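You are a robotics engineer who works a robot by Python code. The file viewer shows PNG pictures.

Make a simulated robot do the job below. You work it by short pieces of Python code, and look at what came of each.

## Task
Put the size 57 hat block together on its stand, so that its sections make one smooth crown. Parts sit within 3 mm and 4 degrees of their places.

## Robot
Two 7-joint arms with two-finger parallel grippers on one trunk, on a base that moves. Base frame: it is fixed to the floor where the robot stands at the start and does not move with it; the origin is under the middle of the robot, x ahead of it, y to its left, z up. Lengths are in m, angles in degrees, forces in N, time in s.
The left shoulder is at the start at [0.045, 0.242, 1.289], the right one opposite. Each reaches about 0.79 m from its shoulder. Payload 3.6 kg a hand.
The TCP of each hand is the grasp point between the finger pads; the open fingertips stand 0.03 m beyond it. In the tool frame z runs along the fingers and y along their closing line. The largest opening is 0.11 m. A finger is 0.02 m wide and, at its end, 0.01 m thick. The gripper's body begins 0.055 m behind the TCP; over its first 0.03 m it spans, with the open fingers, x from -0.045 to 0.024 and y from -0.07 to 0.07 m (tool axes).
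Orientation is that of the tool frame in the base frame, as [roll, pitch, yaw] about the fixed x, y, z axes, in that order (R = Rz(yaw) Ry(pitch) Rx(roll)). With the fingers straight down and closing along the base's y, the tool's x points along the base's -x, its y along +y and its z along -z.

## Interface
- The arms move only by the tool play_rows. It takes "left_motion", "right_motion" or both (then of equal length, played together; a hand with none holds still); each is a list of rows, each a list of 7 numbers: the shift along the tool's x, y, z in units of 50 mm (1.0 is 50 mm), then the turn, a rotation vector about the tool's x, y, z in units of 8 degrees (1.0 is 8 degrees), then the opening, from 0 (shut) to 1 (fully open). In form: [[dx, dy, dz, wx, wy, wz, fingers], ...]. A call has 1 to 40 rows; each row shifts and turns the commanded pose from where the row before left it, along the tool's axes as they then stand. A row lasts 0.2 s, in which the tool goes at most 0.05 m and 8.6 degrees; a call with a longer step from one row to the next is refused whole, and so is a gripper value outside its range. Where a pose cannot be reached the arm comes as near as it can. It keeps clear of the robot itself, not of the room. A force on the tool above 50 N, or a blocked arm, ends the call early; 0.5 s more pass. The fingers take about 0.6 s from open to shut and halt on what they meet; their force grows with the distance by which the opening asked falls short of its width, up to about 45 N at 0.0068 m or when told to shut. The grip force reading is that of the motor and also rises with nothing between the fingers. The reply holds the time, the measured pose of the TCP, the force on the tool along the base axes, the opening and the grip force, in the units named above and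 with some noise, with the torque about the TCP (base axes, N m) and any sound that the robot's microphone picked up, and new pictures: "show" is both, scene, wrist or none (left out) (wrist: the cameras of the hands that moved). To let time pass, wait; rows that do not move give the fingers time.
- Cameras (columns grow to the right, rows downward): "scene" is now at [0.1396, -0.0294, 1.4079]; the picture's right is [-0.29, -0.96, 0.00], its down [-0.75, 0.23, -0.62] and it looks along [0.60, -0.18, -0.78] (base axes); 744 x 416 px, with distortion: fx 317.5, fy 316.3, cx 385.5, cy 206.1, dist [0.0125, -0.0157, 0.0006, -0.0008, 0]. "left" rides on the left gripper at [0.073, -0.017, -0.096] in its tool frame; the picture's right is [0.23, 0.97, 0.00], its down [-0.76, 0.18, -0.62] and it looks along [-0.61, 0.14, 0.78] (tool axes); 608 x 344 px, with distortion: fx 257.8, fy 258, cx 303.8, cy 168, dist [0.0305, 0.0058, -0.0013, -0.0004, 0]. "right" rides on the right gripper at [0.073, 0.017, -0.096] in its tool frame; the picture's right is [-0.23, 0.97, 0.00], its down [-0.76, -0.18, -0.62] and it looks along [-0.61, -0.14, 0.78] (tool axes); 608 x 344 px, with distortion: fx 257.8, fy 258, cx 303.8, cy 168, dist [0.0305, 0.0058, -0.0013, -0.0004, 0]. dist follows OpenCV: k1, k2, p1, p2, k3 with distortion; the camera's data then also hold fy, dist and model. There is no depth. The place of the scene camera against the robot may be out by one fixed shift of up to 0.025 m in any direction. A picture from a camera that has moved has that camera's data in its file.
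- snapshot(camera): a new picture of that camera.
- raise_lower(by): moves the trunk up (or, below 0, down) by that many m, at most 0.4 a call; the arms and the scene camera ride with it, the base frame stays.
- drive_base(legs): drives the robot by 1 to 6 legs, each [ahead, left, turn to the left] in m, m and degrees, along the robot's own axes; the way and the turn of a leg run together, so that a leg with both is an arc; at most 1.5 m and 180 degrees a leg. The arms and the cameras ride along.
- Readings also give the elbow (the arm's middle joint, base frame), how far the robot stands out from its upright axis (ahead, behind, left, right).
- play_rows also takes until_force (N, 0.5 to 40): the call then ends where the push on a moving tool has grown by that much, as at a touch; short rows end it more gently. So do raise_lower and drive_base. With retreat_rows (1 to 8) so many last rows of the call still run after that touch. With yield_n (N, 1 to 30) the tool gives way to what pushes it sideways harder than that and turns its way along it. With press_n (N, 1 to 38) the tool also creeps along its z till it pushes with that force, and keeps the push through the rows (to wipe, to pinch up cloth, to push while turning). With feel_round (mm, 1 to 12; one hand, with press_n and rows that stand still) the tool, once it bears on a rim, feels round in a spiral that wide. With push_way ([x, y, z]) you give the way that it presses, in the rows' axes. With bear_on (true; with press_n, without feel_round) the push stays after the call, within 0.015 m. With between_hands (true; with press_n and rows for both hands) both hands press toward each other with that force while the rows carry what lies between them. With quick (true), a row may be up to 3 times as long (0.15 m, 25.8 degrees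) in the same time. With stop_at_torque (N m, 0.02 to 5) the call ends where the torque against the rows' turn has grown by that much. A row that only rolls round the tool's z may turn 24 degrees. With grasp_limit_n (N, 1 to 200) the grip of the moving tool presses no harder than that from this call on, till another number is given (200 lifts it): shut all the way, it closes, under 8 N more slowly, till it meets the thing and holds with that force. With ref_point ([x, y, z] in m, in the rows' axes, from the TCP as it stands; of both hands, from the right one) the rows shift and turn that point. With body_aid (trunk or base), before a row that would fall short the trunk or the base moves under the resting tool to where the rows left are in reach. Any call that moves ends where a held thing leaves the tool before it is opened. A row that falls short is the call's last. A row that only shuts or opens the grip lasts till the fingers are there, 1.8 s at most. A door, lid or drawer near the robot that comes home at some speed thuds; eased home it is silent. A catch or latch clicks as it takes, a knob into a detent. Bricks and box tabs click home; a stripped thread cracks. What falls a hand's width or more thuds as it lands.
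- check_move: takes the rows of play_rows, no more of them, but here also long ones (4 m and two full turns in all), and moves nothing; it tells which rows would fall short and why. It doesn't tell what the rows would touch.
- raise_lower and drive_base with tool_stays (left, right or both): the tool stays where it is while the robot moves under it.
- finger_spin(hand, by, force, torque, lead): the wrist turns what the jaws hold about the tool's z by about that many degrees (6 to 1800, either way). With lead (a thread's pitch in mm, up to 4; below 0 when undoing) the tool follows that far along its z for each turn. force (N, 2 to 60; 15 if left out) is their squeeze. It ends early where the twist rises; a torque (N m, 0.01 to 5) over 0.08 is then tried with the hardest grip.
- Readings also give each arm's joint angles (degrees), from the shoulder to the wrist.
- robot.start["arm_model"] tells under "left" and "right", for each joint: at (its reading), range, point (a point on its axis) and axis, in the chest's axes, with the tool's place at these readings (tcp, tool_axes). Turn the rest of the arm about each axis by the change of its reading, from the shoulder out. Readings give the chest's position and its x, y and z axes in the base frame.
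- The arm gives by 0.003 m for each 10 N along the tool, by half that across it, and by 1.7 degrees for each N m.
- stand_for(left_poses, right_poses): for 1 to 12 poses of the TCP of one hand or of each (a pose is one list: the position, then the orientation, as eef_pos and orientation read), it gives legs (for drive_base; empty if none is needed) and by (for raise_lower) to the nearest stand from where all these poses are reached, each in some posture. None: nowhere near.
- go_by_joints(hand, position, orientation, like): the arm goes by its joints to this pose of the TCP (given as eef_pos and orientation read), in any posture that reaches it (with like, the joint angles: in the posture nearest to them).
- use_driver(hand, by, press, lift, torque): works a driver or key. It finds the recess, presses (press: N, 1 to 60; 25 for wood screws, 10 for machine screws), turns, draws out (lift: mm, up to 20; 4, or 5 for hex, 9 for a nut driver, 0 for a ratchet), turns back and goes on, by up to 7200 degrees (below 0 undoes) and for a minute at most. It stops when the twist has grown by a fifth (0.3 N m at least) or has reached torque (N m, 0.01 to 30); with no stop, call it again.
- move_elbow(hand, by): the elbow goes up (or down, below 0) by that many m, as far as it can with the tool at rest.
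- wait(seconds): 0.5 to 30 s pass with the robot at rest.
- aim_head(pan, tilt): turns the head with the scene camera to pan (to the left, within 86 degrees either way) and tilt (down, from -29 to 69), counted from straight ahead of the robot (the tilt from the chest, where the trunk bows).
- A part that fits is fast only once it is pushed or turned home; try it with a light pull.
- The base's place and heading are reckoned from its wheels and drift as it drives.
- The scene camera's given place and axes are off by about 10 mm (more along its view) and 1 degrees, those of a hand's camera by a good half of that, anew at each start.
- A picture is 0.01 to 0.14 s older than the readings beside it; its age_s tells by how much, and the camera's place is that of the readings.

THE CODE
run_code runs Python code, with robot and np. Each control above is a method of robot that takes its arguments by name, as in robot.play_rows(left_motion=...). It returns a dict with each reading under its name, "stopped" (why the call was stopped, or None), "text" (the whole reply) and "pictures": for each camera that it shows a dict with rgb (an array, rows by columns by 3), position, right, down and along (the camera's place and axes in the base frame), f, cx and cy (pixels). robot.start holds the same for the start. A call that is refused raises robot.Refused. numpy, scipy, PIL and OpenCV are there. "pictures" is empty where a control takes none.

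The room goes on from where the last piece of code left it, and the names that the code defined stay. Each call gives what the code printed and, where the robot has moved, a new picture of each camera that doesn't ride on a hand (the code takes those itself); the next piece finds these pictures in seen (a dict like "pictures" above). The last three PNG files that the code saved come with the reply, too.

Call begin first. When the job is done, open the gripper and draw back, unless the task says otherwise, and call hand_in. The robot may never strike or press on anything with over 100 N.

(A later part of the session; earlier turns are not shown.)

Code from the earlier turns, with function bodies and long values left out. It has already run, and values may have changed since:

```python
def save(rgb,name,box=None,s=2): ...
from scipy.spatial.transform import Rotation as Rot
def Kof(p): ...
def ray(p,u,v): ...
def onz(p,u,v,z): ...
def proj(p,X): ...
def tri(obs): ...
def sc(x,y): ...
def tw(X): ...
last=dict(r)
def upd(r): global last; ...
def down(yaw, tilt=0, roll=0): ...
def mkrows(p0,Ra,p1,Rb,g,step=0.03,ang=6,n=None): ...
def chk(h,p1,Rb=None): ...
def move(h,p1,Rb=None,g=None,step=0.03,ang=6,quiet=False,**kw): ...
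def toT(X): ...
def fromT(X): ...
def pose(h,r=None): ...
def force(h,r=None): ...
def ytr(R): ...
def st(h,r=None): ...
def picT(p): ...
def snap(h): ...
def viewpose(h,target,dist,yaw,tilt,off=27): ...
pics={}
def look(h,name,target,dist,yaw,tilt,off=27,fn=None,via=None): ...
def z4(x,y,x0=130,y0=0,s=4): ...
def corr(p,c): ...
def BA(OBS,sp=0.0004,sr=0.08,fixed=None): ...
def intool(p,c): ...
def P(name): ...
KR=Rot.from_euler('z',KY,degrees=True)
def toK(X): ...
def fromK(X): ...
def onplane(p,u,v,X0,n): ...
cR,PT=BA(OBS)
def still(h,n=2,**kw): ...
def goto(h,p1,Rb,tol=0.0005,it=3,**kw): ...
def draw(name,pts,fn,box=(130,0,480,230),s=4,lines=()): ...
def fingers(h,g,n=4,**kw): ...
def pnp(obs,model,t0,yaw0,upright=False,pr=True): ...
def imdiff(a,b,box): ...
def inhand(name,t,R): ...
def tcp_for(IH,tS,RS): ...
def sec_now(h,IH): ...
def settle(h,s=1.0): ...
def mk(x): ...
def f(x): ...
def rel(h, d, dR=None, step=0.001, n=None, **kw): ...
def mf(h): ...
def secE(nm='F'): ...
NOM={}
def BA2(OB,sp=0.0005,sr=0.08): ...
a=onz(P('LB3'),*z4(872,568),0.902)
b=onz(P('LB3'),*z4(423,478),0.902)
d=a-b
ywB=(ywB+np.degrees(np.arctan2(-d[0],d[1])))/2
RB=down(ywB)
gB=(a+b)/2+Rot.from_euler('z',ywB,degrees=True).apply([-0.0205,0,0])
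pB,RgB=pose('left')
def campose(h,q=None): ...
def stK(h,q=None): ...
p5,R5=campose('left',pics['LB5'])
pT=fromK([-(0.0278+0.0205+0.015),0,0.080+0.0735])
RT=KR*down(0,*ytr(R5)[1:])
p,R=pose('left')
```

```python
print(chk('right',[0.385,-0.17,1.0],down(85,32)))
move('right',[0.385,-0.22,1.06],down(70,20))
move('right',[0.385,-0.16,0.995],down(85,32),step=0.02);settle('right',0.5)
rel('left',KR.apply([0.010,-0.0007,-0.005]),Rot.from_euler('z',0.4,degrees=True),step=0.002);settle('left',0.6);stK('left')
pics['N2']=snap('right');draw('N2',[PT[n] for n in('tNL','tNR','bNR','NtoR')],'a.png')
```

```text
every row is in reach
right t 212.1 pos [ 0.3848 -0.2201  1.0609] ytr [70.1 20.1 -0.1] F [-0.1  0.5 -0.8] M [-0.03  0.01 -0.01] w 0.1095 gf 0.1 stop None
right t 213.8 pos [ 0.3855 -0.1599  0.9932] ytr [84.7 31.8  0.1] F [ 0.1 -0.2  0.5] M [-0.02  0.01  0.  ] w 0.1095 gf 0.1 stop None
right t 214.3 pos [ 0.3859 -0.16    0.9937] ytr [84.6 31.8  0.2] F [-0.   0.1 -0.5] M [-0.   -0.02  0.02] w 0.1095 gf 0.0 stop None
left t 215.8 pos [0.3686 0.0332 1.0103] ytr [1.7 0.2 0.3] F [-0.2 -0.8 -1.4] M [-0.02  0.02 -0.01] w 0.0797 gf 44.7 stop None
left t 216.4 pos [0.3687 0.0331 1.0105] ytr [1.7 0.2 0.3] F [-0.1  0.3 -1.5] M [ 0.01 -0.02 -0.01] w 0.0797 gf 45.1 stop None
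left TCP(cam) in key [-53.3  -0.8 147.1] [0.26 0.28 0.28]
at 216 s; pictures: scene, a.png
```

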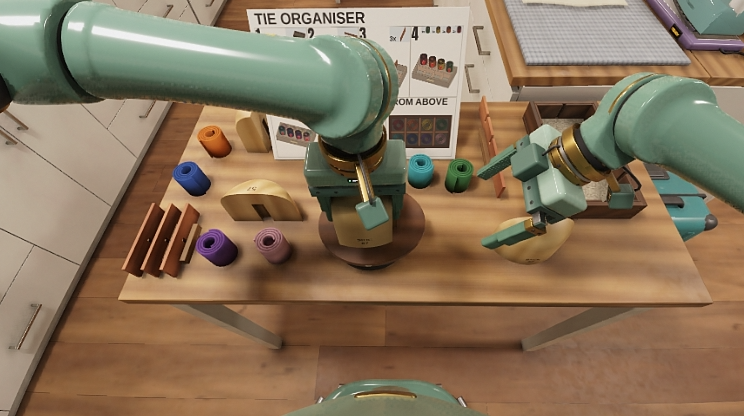

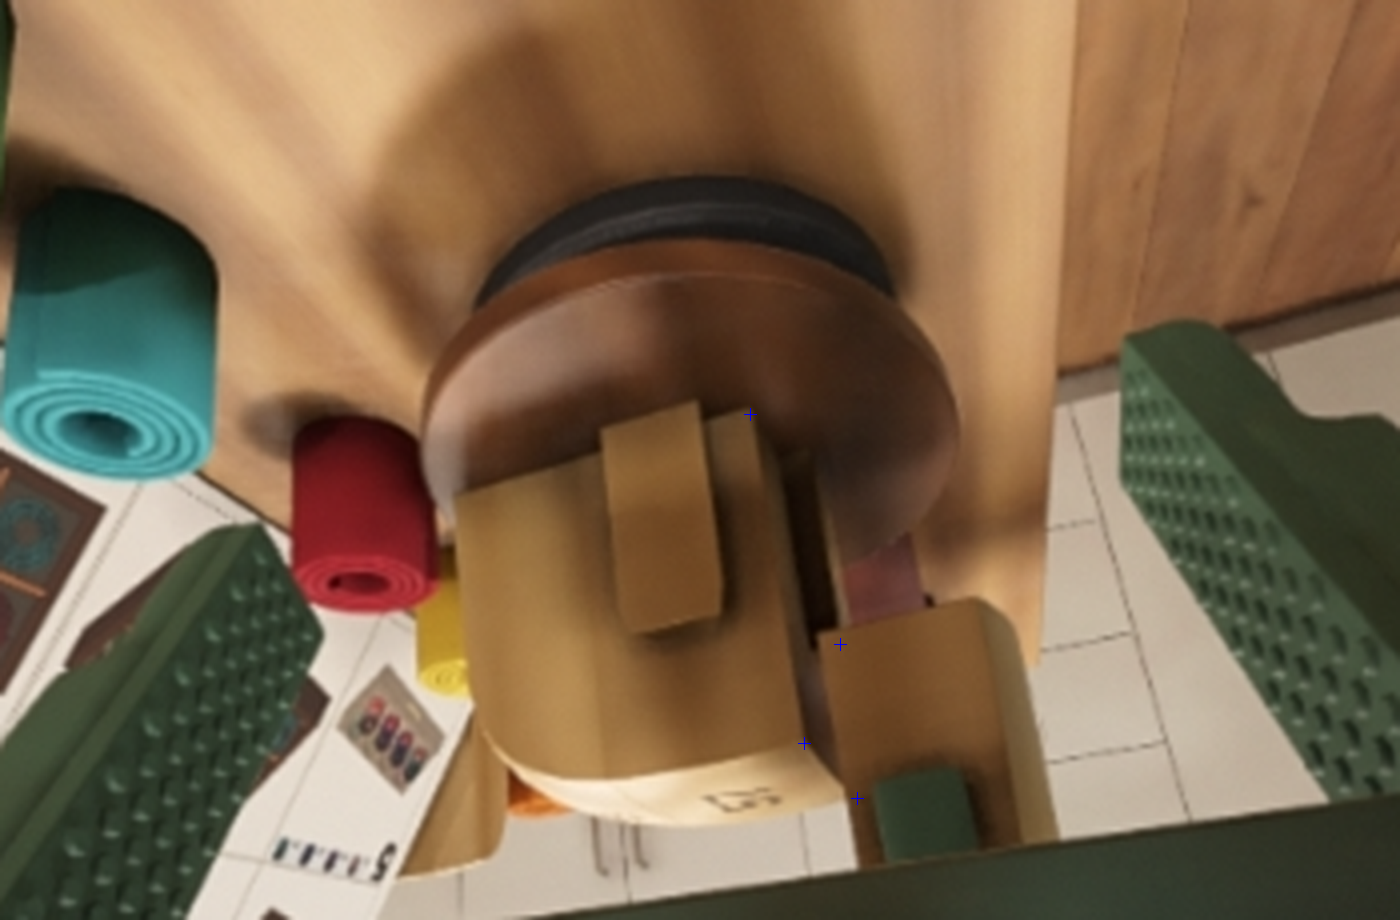

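```python
print(toK(onplane(P('N2'),*z4(818,634),fromK([0,-0.04,0]),KR.apply([0,1,0])))*1000)
rel('left',KR.apply([0.008,0.0006,0]),step=0.0005,until_force=2)
settle('left',0.6);print(mf('left'));stK('left')
pics['N3']=snap('right');draw('N3',[PT[n] for n in('tNL','tNR','bNR','NtoR')],'a.png')
```

```text
[-36.2521 -40.      73.8427]
left t 220.1 pos [0.3773 0.0339 1.0103] ytr [1.7 0.1 0.3] F [-0.6 -0.3 -1.7] M [ 0.01  0.08 -0.03] w 0.0797 gf 45.0 stop None
left t 220.7 pos [0.3773 0.0339 1.0103] ytr [1.6 0.1 0.3] F [-0.7 -0.3 -2.3] M [ 0.01  0.03 -0.02] w 0.0797 gf 45.4 stop None
[-1.09  0.16 -2.21]
left TCP(cam) in key [-45.7  -0.9 148. ] [0.16 0.13 0.38]
at 221 s; pictures: scene, a.png
```

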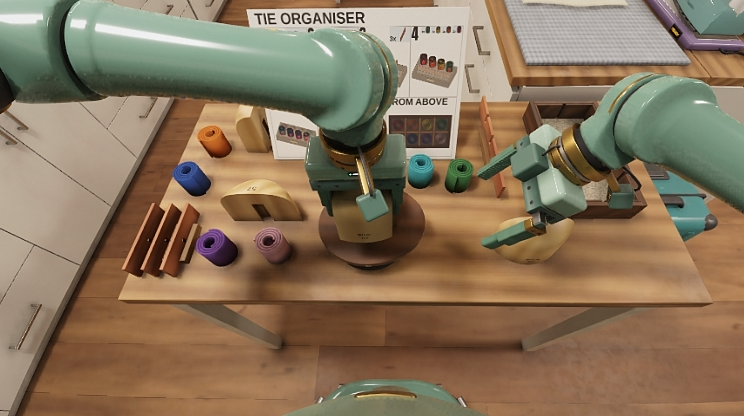

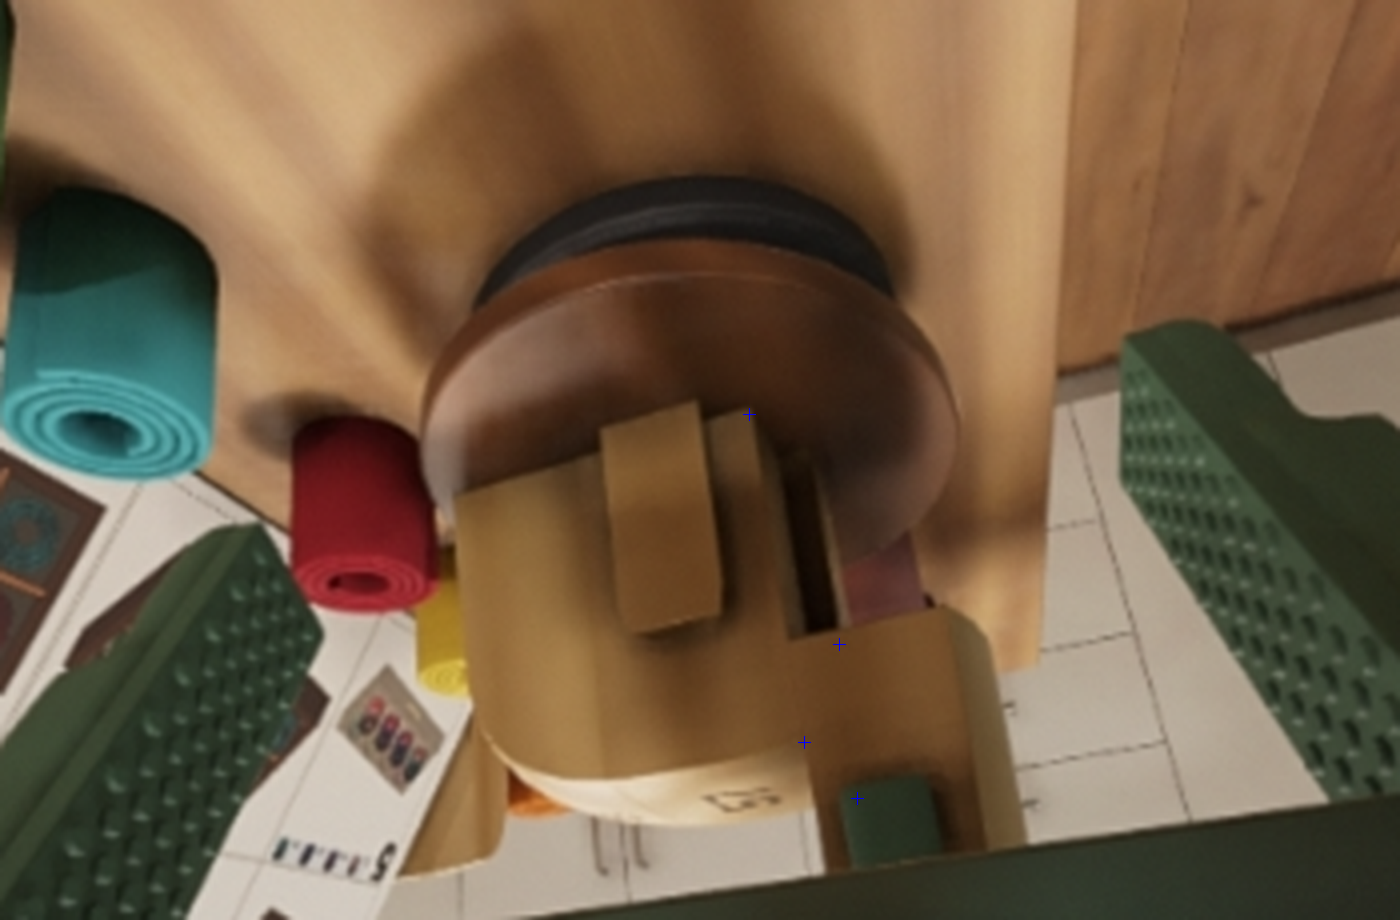

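```python
rel('left',KR.apply([0.0003,0.0006,-0.022]),step=0.001,until_force=5)
stopped=last['stopped']
settle('left',0.6);print(mf('left'));stK('left')
pics['N4']=snap('right');draw('N4',[PT[n] for n in('tNL','tNR','bNR','NtoR')],'a.png')
```

```text
left t 225.7 pos [0.3774 0.0341 0.9869] ytr [1.6 0.1 0.3] F [-2.3 -0.1 -1.1] M [ 0.01  0.03 -0.08] w 0.0797 gf 44.6 stop None
left t 226.3 pos [0.3774 0.0341 0.9868] ytr [1.6 0.1 0.3] F [-1.4  0.3 -1.7] M [ 0.03  0.02 -0.09] w 0.0797 gf 45.4 stop None
[-1.79 -0.12 -1.62]
left TCP(cam) in key [-45.8  -0.9 124.2] [0.09 0.2  0.31]
at 226 s; pictures: scene, a.png
```

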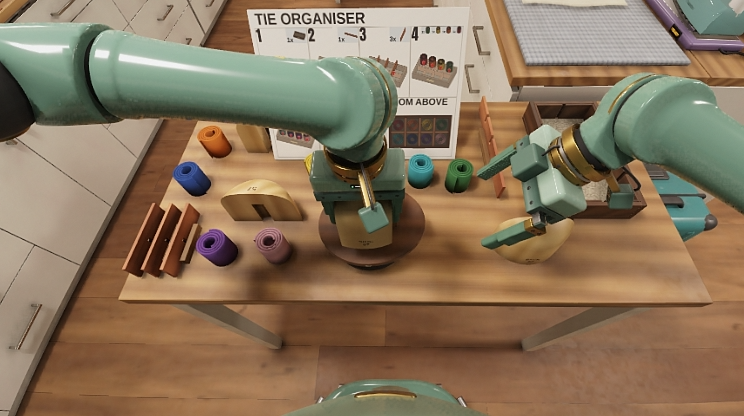

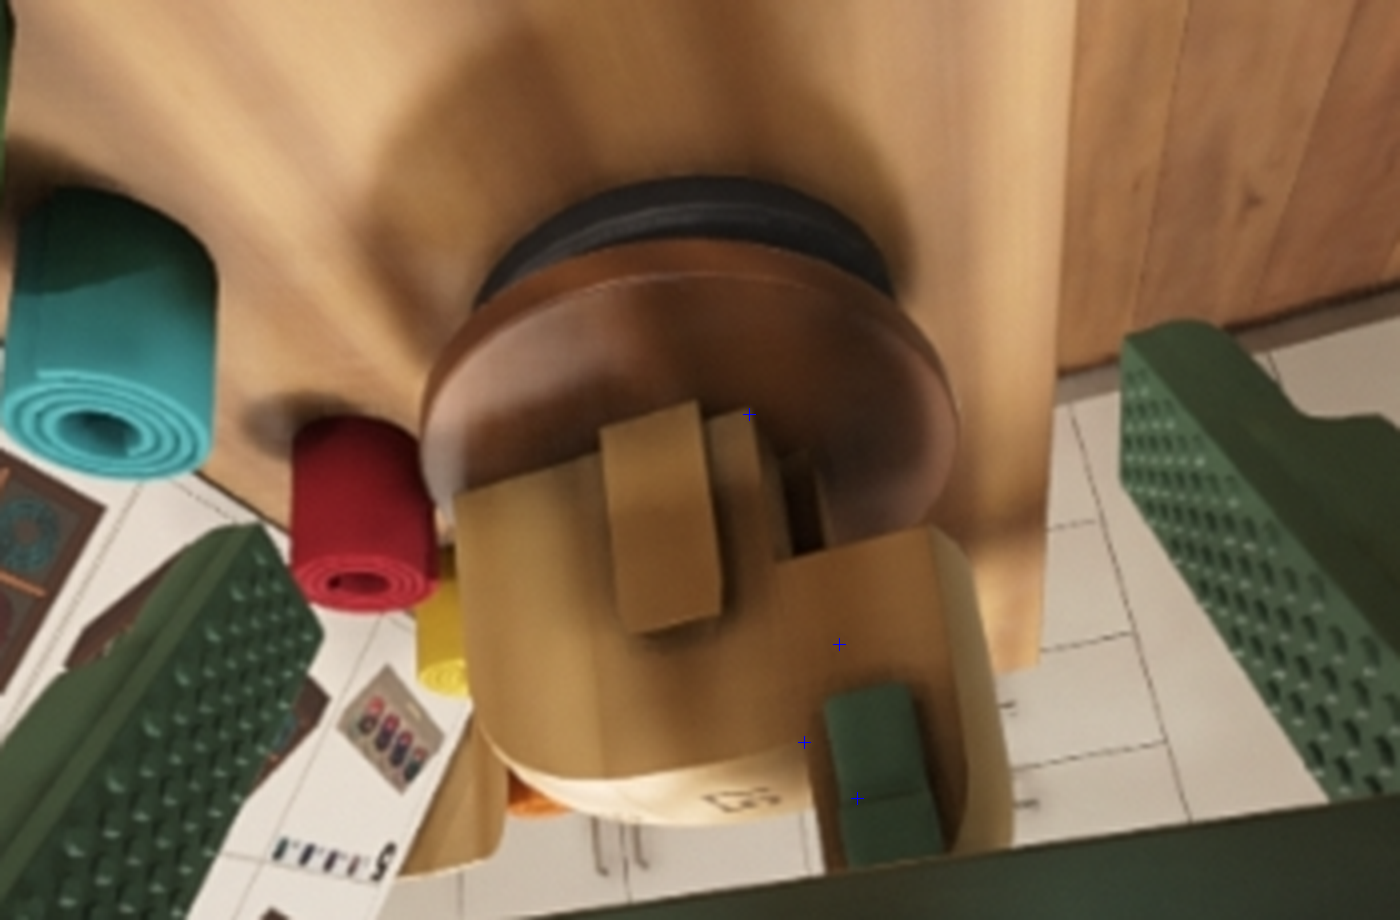

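```python
r=rel('left',[0,0,-0.028],step=0.002,until_force=6)
if not r['stopped']:
    rel('left',[0,0,-0.028],step=0.001,until_force=6)
settle('left',0.6);print(mf('left'));stK('left')
pics['N5']=snap('right');draw('N5',[PT[n] for n in('tNL','tNR','bNR','NtoR')],'a.png')
```

```text
left t 229.7 pos [0.3779 0.0326 0.9587] ytr [1.6 0.2 0.3] F [-1.3  0.7 -1.8] M [-0.03 -0.03 -0.07] w 0.0797 gf 45.0 stop None
left t 235.7 pos [0.3769 0.0328 0.9356] ytr [1.6 0.2 0.2] F [-2.   0.7 -1.1] M [-0.   -0.04 -0.03] w 0.0797 gf 44.5 stop stopped in row 28 (left hand): the force on the tool changed by as much as was asked; the commanded pose now lies on the row's line, as far along as the tool got
left t 236.3 pos [0.377  0.0327 0.9356] ytr [1.6 0.2 0.3] F [-1.6  0.4 -1.5] M [ 0.   -0.04 -0.07] w 0.0797 gf 44.8 stop None
[-1.41  0.93 -1.58]
left TCP(cam) in key [-44.9  -1.   73.7] [0.12 0.19 0.31]
at 236 s; pictures: scene, a.png
```

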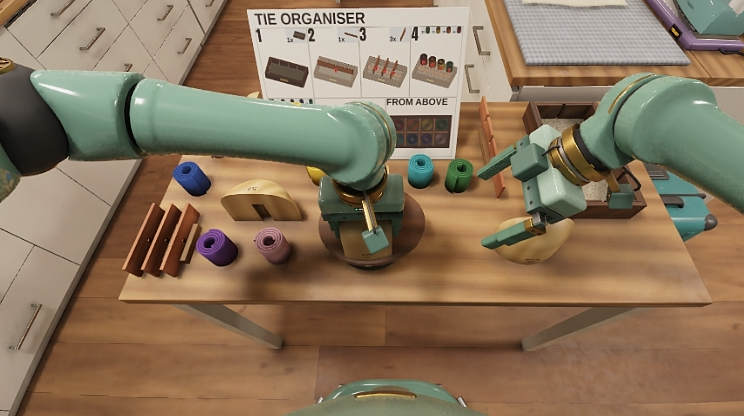

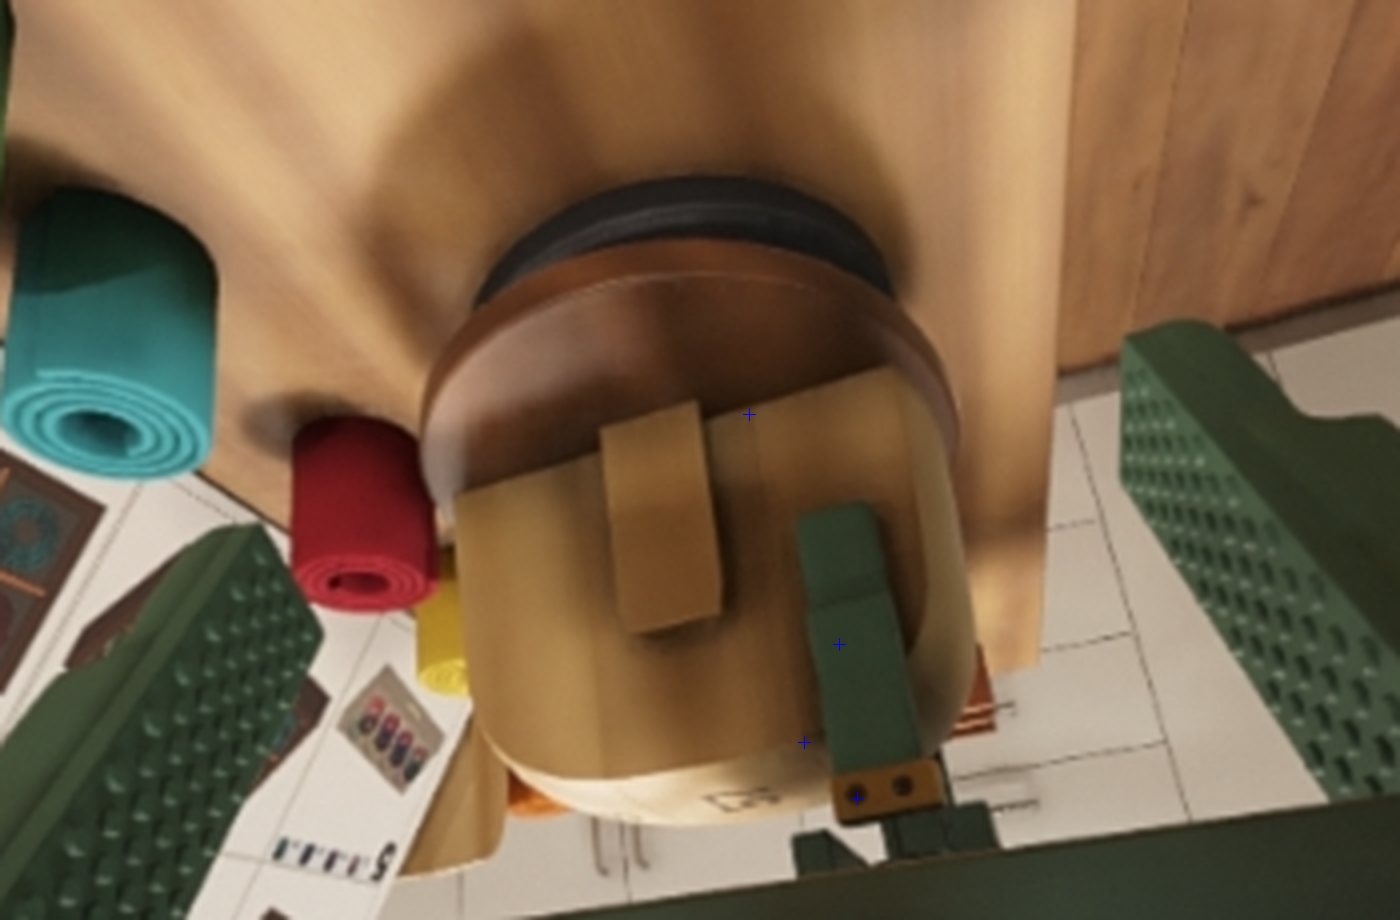

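```python
fingers('left',0.77,3);fingers('left',1.0,3)
rel('left',[0,0,0.10],step=0.015)
move('left',[0.42,0.27,1.06],down(0))
settle('right',0.5)
pics['N6']=snap('right');draw('N6',[],'a.png')
for xy in [(457,496),(888,366),(464,620),(485,720),(530,765),(600,777),(700,768),(805,743),(930,600)]:
    print(xy,(toK(onplane(P('N6'),*z4(*xy),fromK([0,-0.04,0]),KR.apply([0,1,0])))*1000).round(1))
```

```text
left t 237.7 pos [0.3772 0.0324 0.9358] ytr [1.6 0.2 0.2] F [ 0.3 -0.5  0. ] M [ 0.02 -0.03 -0.02] w 0.0873 gf 0.1 stop None
left t 238.9 pos [0.3786 0.0341 0.9357] ytr [ 1.6 -0.   0.3] F [ 0.5 -0.1  0.4] M [0.01 0.03 0.01] w 0.1098 gf 0.2 stop None
left t 240.7 pos [0.3762 0.0336 1.0373] ytr [1.6 0.1 0.2] F [-0.   0.6 -0.3] M [-0.04 -0.03 -0.02] w 0.1098 gf 0.1 stop None
left t 243.1 pos [0.4207 0.2714 1.0602] ytr [0.  0.1 0.2] F [ 0.4 -0.3  0.1] M [0.02 0.02 0.  ] w 0.1098 gf 0.1 stop None
right t 243.6 pos [ 0.3861 -0.1595  0.9945] ytr [84.7 31.8  0.1] F [1.  0.5 0.1] M [-0.    0.04 -0.01] w 0.1095 gf 0.0 stop None
(457, 496) [ 70.2 -40.   -0.2]
(888, 366) [-68.7 -40.   -1. ]
(464, 620) [ 69.5 -40.   43.3]
(485, 720) [ 64.  -40.   76.6]
(530, 765) [ 50.5 -40.   93. ]
(600, 777) [ 29.6 -40.  100.6]
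(700, 768) [  0.8 -40.  103.8]
(805, 743) [-28.2 -40.  102.8]
(930, 600) [-66.6 -40.   71.8]
at 244 s; pictures: scene, a.png
```

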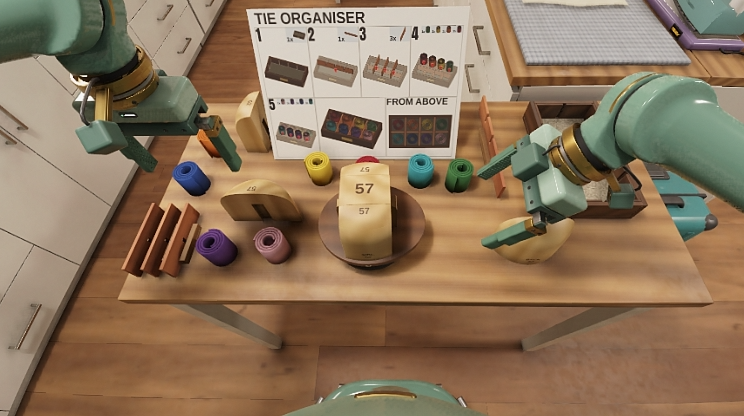

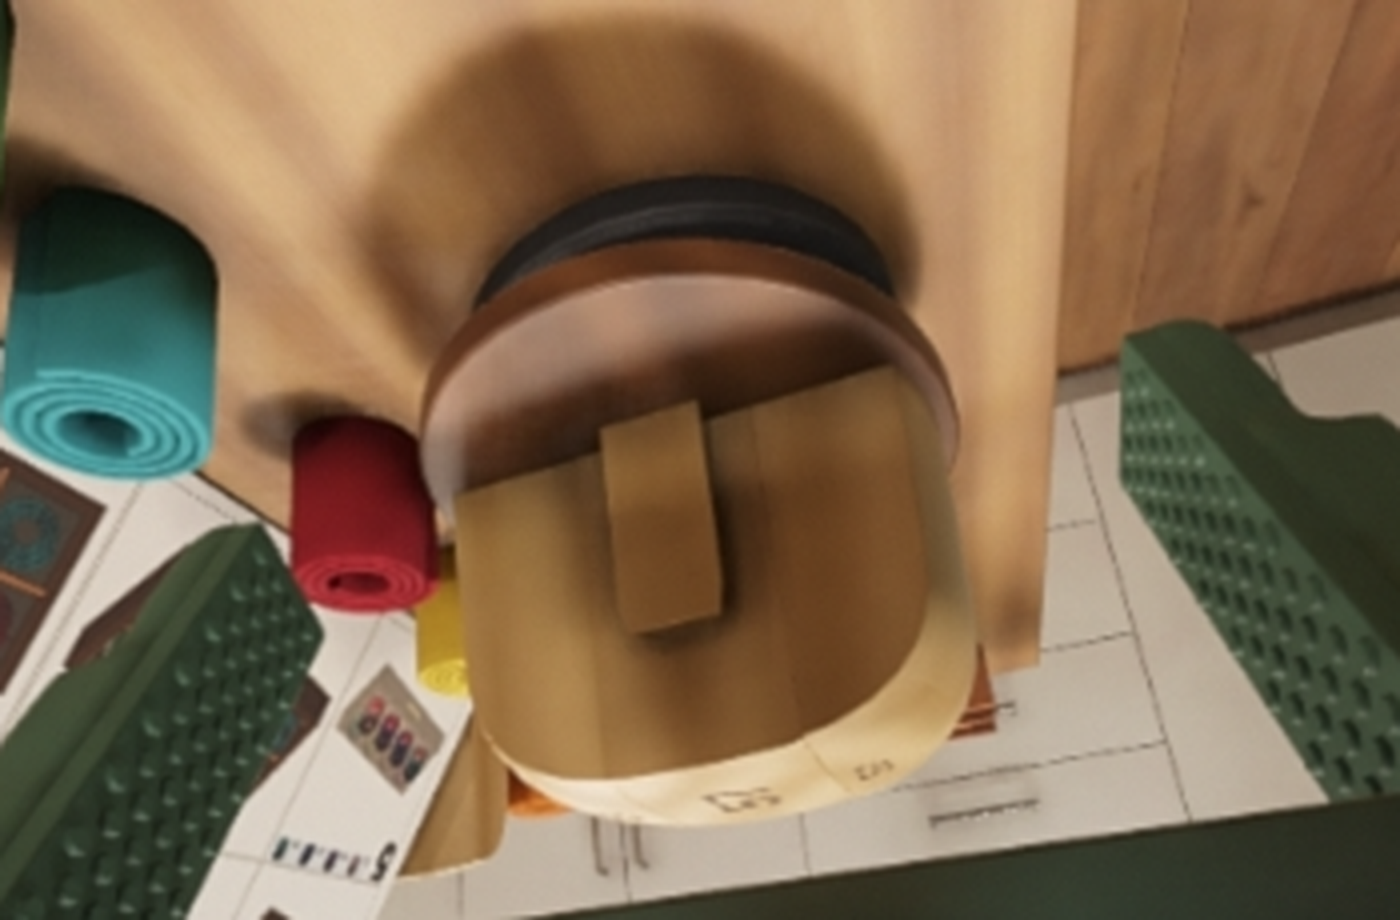

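```python
move('right',[0.40,-0.12,1.04],down(85,30))
look('right','N7',fromK([-0.02,-0.04,0.095]),0.17,88,35,off=30,fn='a.png')
save(pics['N7']['rgb'],'b.png',(230,70,400,190),8)
```

```text
right t 244.8 pos [ 0.3984 -0.1201  1.0401] ytr [84.9 29.9  0.1] F [ 0.3 -0.4 -0.1] M [ 0.01 -0.    0.02] w 0.1095 gf 0.1 stop None
right t 246.1 pos [ 0.4046 -0.0427  0.9928] ytr [88.  34.9 -0.1] F [-0.1  0.2  0.4] M [-0.03  0.01  0.04] w 0.1095 gf 0.1 stop None
at 247 s; pictures: scene, a.png, b.png
```

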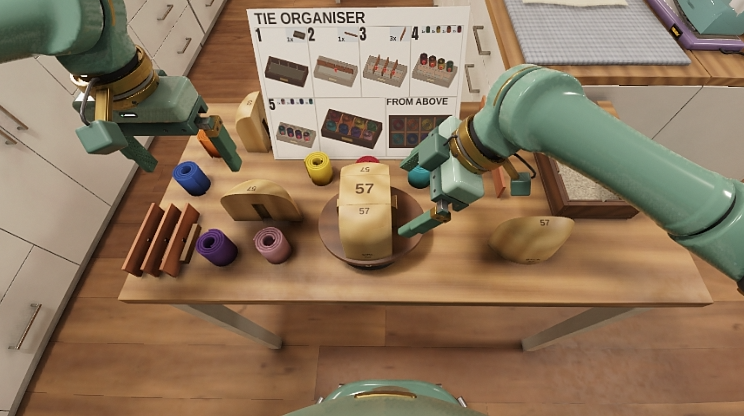

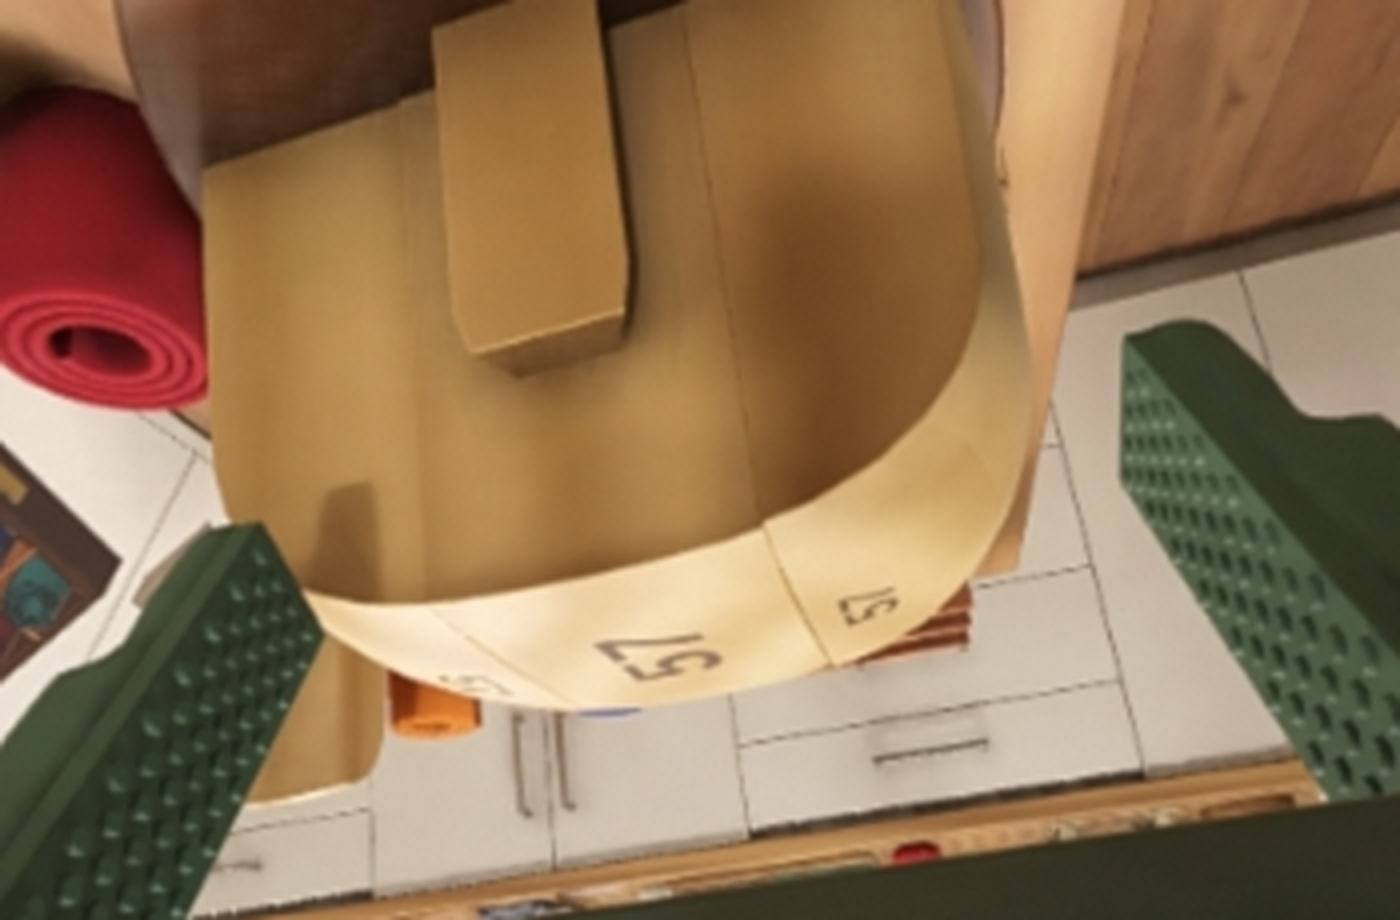

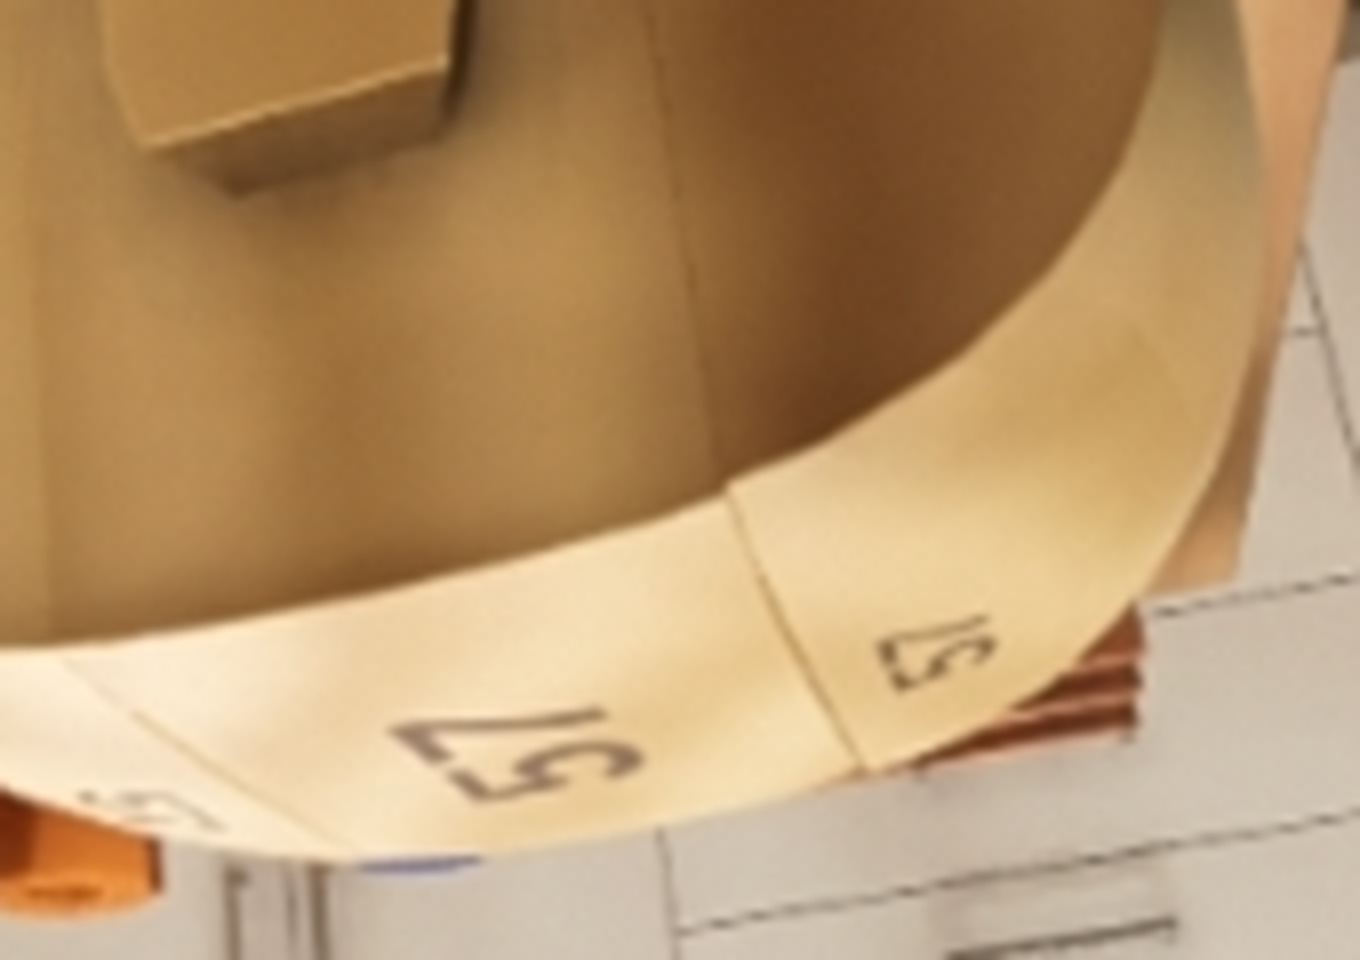

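```python
move('right',[0.40,-0.12,1.04],down(88,25),step=0.02)
RD=down(89.6);gD=np.array([0.3858,-0.2648,0.897])
print(chk('right',gD+[0,0,0.08],RD))
move('right',gD+[0,0,0.08],RD,step=0.02);settle('right',0.6)
pics['D4']=snap('right');draw('D4',[[0.4083,-0.3347,0.8],[0.4093,-0.1948,0.8],[0.4088,-0.2648,0.9045]],'a.png')
print(chk('right',gD,RD))
```

```text
right t 247.9 pos [ 0.3993 -0.1223  1.0386] ytr [88.  25.   0.2] F [ 0.5 -0.6 -0.7] M [ 0.03 -0.01 -0.02] w 0.1095 gf 0.1 stop None
every row is in reach
right t 250.1 pos [ 0.3833 -0.2634  0.9762] ytr [89.6  0.3 -0. ] F [ 0.4  0.3 -0.2] M [-0.02 -0.04  0.  ] w 0.1095 gf 0.0 stop None
right t 250.7 pos [ 0.3836 -0.2634  0.9765] ytr [89.6  0.3 -0. ] F [-0.2  0.7 -0.2] M [-0.01 -0.02  0.  ] w 0.1095 gf 0.1 stop None
every row is in reach
at 251 s; pictures: scene, a.png
```

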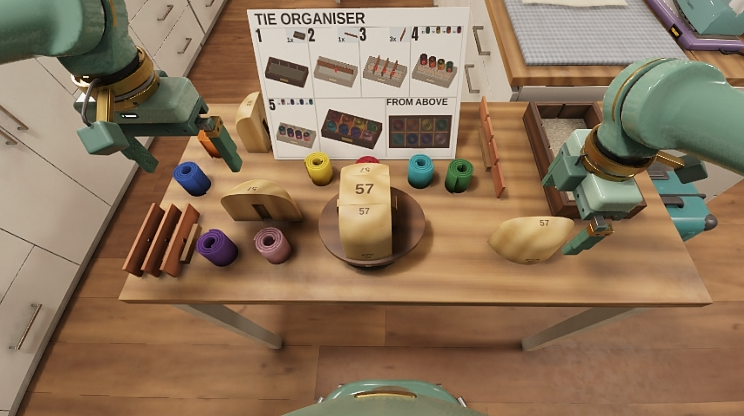

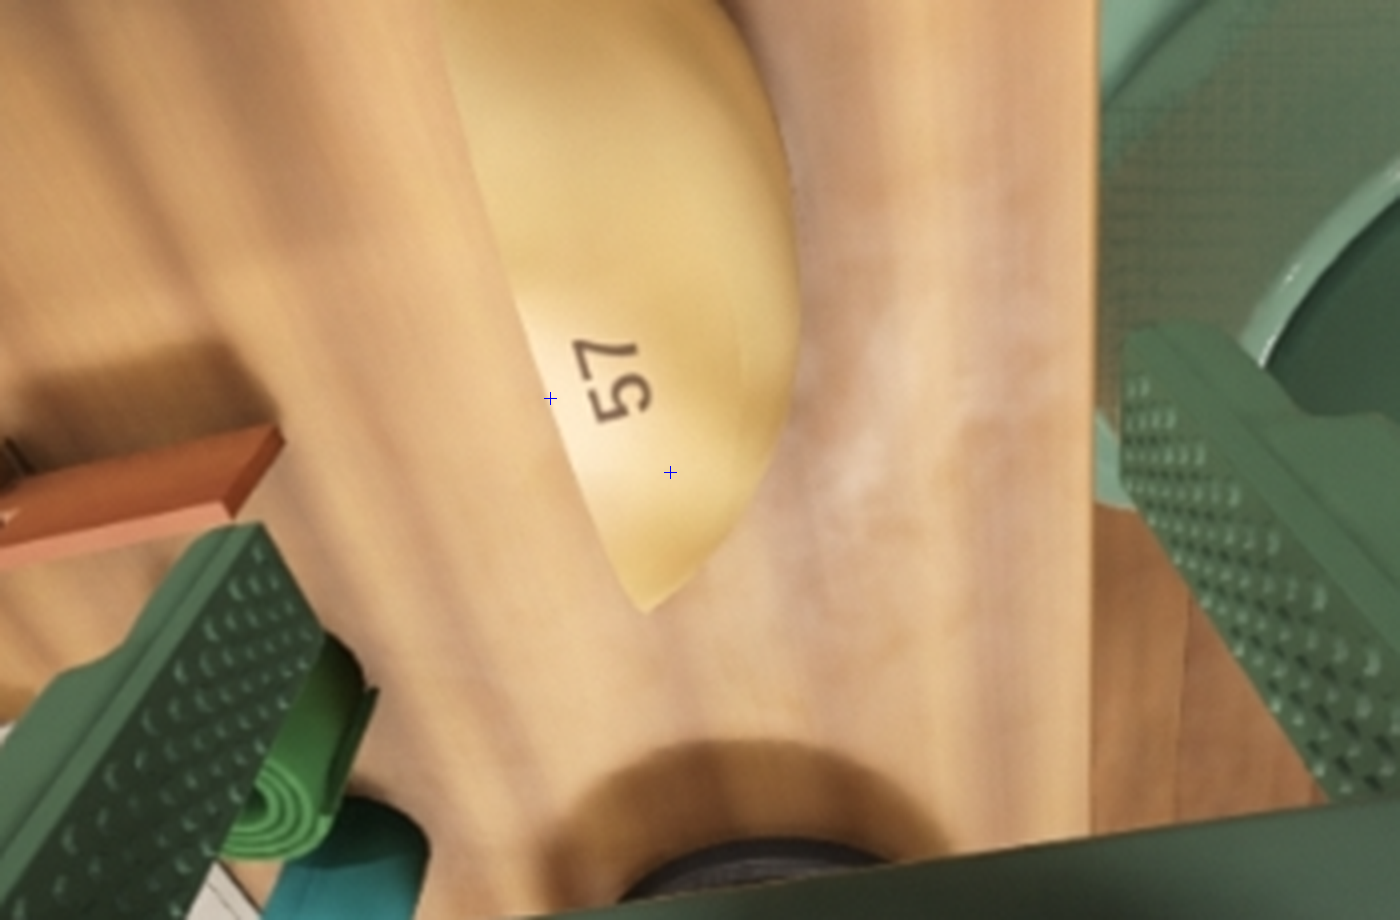

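```python
for xy in [(800,300),(795,200),(785,420)]: print(onplane(P('D4'),*z4(*xy),[0,-0.2648,0],[0,1,0]))
for xy in [(972,570),(960,460),(965,640)]: print(onplane(P('D2'),*z4(*xy),[0,-0.2648,0],[0,1,0]))
move('right',gD+[0,0,0.04],RD,step=0.01)
fingers('right',0.7,3)
move('right',gD,RD,step=0.004,until_force=5);settle('right',0.5)
pics['D5']=snap('right');p,R=campose('right',pics['D5']);print(p,ytr(R))
draw('D5',[[0.4083,-0.3347,0.8],[0.4093,-0.1948,0.8],[0.4088,-0.2648,0.9045]],'a.png')
```

```text
[ 0.365  -0.2648  0.8871]
[ 0.3619 -0.2648  0.8261]
[ 0.3703 -0.2648  0.9323]
[ 0.3674 -0.2648  0.8873]
[ 0.3615 -0.2648  0.8435]
[ 0.3727 -0.2648  0.9083]
right t 252.0 pos [ 0.3881 -0.2633  0.9376] ytr [89.5 -0.2 -0.2] F [ 0.9  0.2 -0.8] M [ 0.03 -0.04  0.  ] w 0.1095 gf 0.1 stop None
right t 253.2 pos [ 0.3895 -0.2648  0.9374] ytr [89.5 -0.2 -0.2] F [ 0.2  0.6 -0.4] M [0.03 0.02 0.01] w 0.077 gf 0.1 stop None
right t 255.9 pos [ 0.3854 -0.2645  0.8953] ytr [90.  -0.2  0.2] F [0.4 1.4 0.1] M [ 0.02 -0.02  0.01] w 0.077 gf 0.0 stop None
right t 256.4 pos [ 0.3853 -0.2644  0.8954] ytr [90.  -0.3  0.1] F [ 0.1 -0.2  0.7] M [-0.   -0.02  0.  ] w 0.077 gf 0.1 stop None
[ 0.3838 -0.2642  0.8959] [89.9575 -0.1681  0.2772]
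at 256 s; pictures: scene, a.png
```

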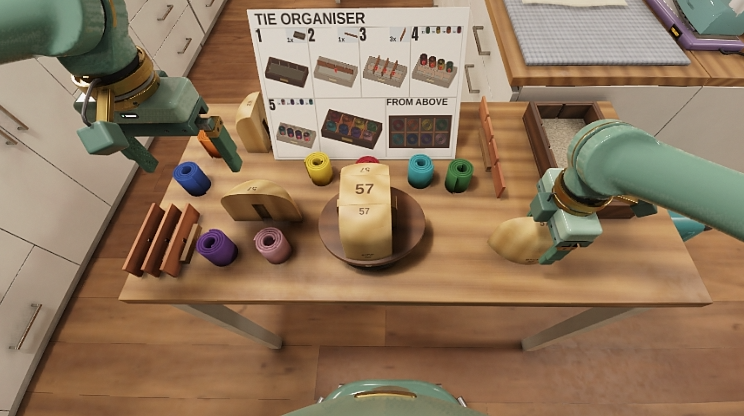

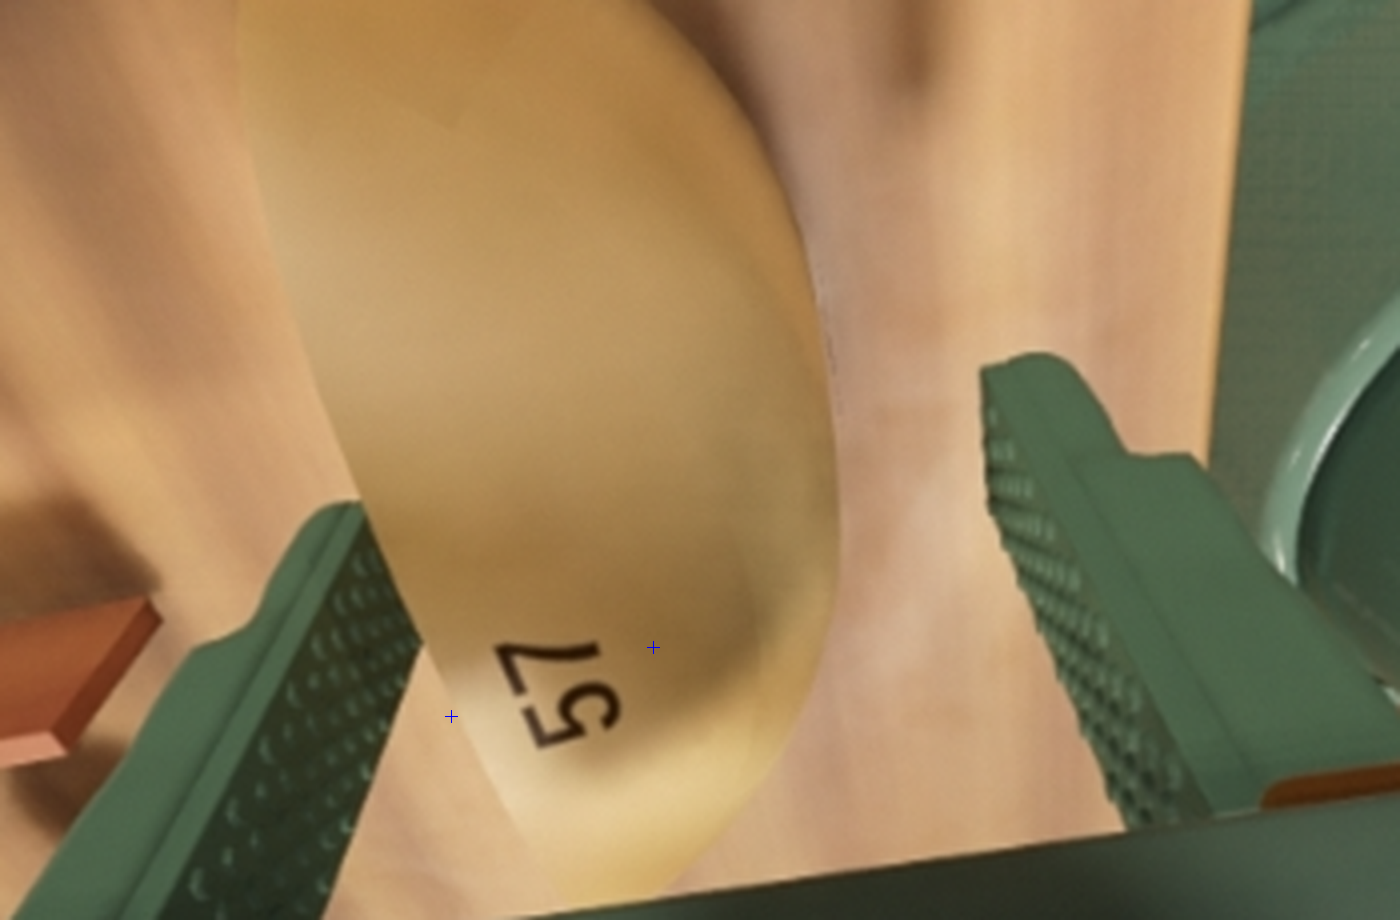

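```python
print(onz(P('D5'),*z4(455,700),0.9045),onplane(P('D5'),*z4(838,500),[0,-0.2648,0],[0,1,0]),onplane(P('D5'),*z4(835,410),[0,-0.2648,0],[0,1,0]))
rel('right',[0.0023,-0.0004,0],Rot.from_euler('z',-0.3,degrees=True),step=0.001);settle('right',0.5)
p,R=campose('right');print(p,ytr(R))
fingers('right',0.47,4)
fingers('right',0.39,6,grasp_limit_n=12)
fingers('right',0.0,1,grasp_limit_n=12);settle('right',0.5);print(mf('right'))
pics['D6']=snap('right');p,R=campose('right',pics['D6']);print(p,ytr(R))
draw('D6',[[0.4083,-0.3347,0.8],[0.4093,-0.1948,0.8],[0.4088,-0.2648,0.9045]],'a.png')
```

```text
[ 0.4076 -0.2668  0.9045] [ 0.3641 -0.2648  0.8754] [ 0.3619 -0.2648  0.85  ]
right t 257.1 pos [ 0.388  -0.2648  0.8965] ytr [89.5 -0.2  0.3] F [-0.3  0.4 -0.2] M [0.   0.   0.02] w 0.077 gf 0.0 stop None
right t 257.6 pos [ 0.388  -0.2648  0.8965] ytr [89.5 -0.2  0.3] F [ 0.3 -0.1 -0.4] M [-0.02  0.02  0.01] w 0.077 gf 0.2 stop None
[ 0.387  -0.2636  0.8968] [89.3229 -0.1746  0.2234]
right t 259.2 pos [ 0.3874 -0.2648  0.8966] ytr [89.5 -0.2 -0.1] F [ 0.1 -0.7 -0.6] M [ 0.03  0.04 -0.02] w 0.0516 gf 0.1 stop None
right t 262.3 pos [ 0.3868 -0.2648  0.8967] ytr [89.6 -0.1  0.1] F [0.4 0.3 0.1] M [ 0.01 -0.    0.01] w 0.0441 gf 5.1 stop None
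right t 263.3 pos [ 0.3872 -0.2649  0.8967] ytr [89.6 -0.1  0.1] F [-0.4 -0.3 -0.2] M [-0.    0.04 -0.03] w 0.0435 gf 12.1 stop None
right t 263.8 pos [ 0.3872 -0.2649  0.8967] ytr [89.6 -0.1  0.1] F [ 0.6  0.1 -0.6] M [0.02 0.01 0.01] w 0.0435 gf 12.8 stop None
[-0.35 -0.08  0.33]
[ 0.3862 -0.2644  0.8959] [89.5621 -0.106   0.2111]
at 264 s; pictures: scene, a.png
```

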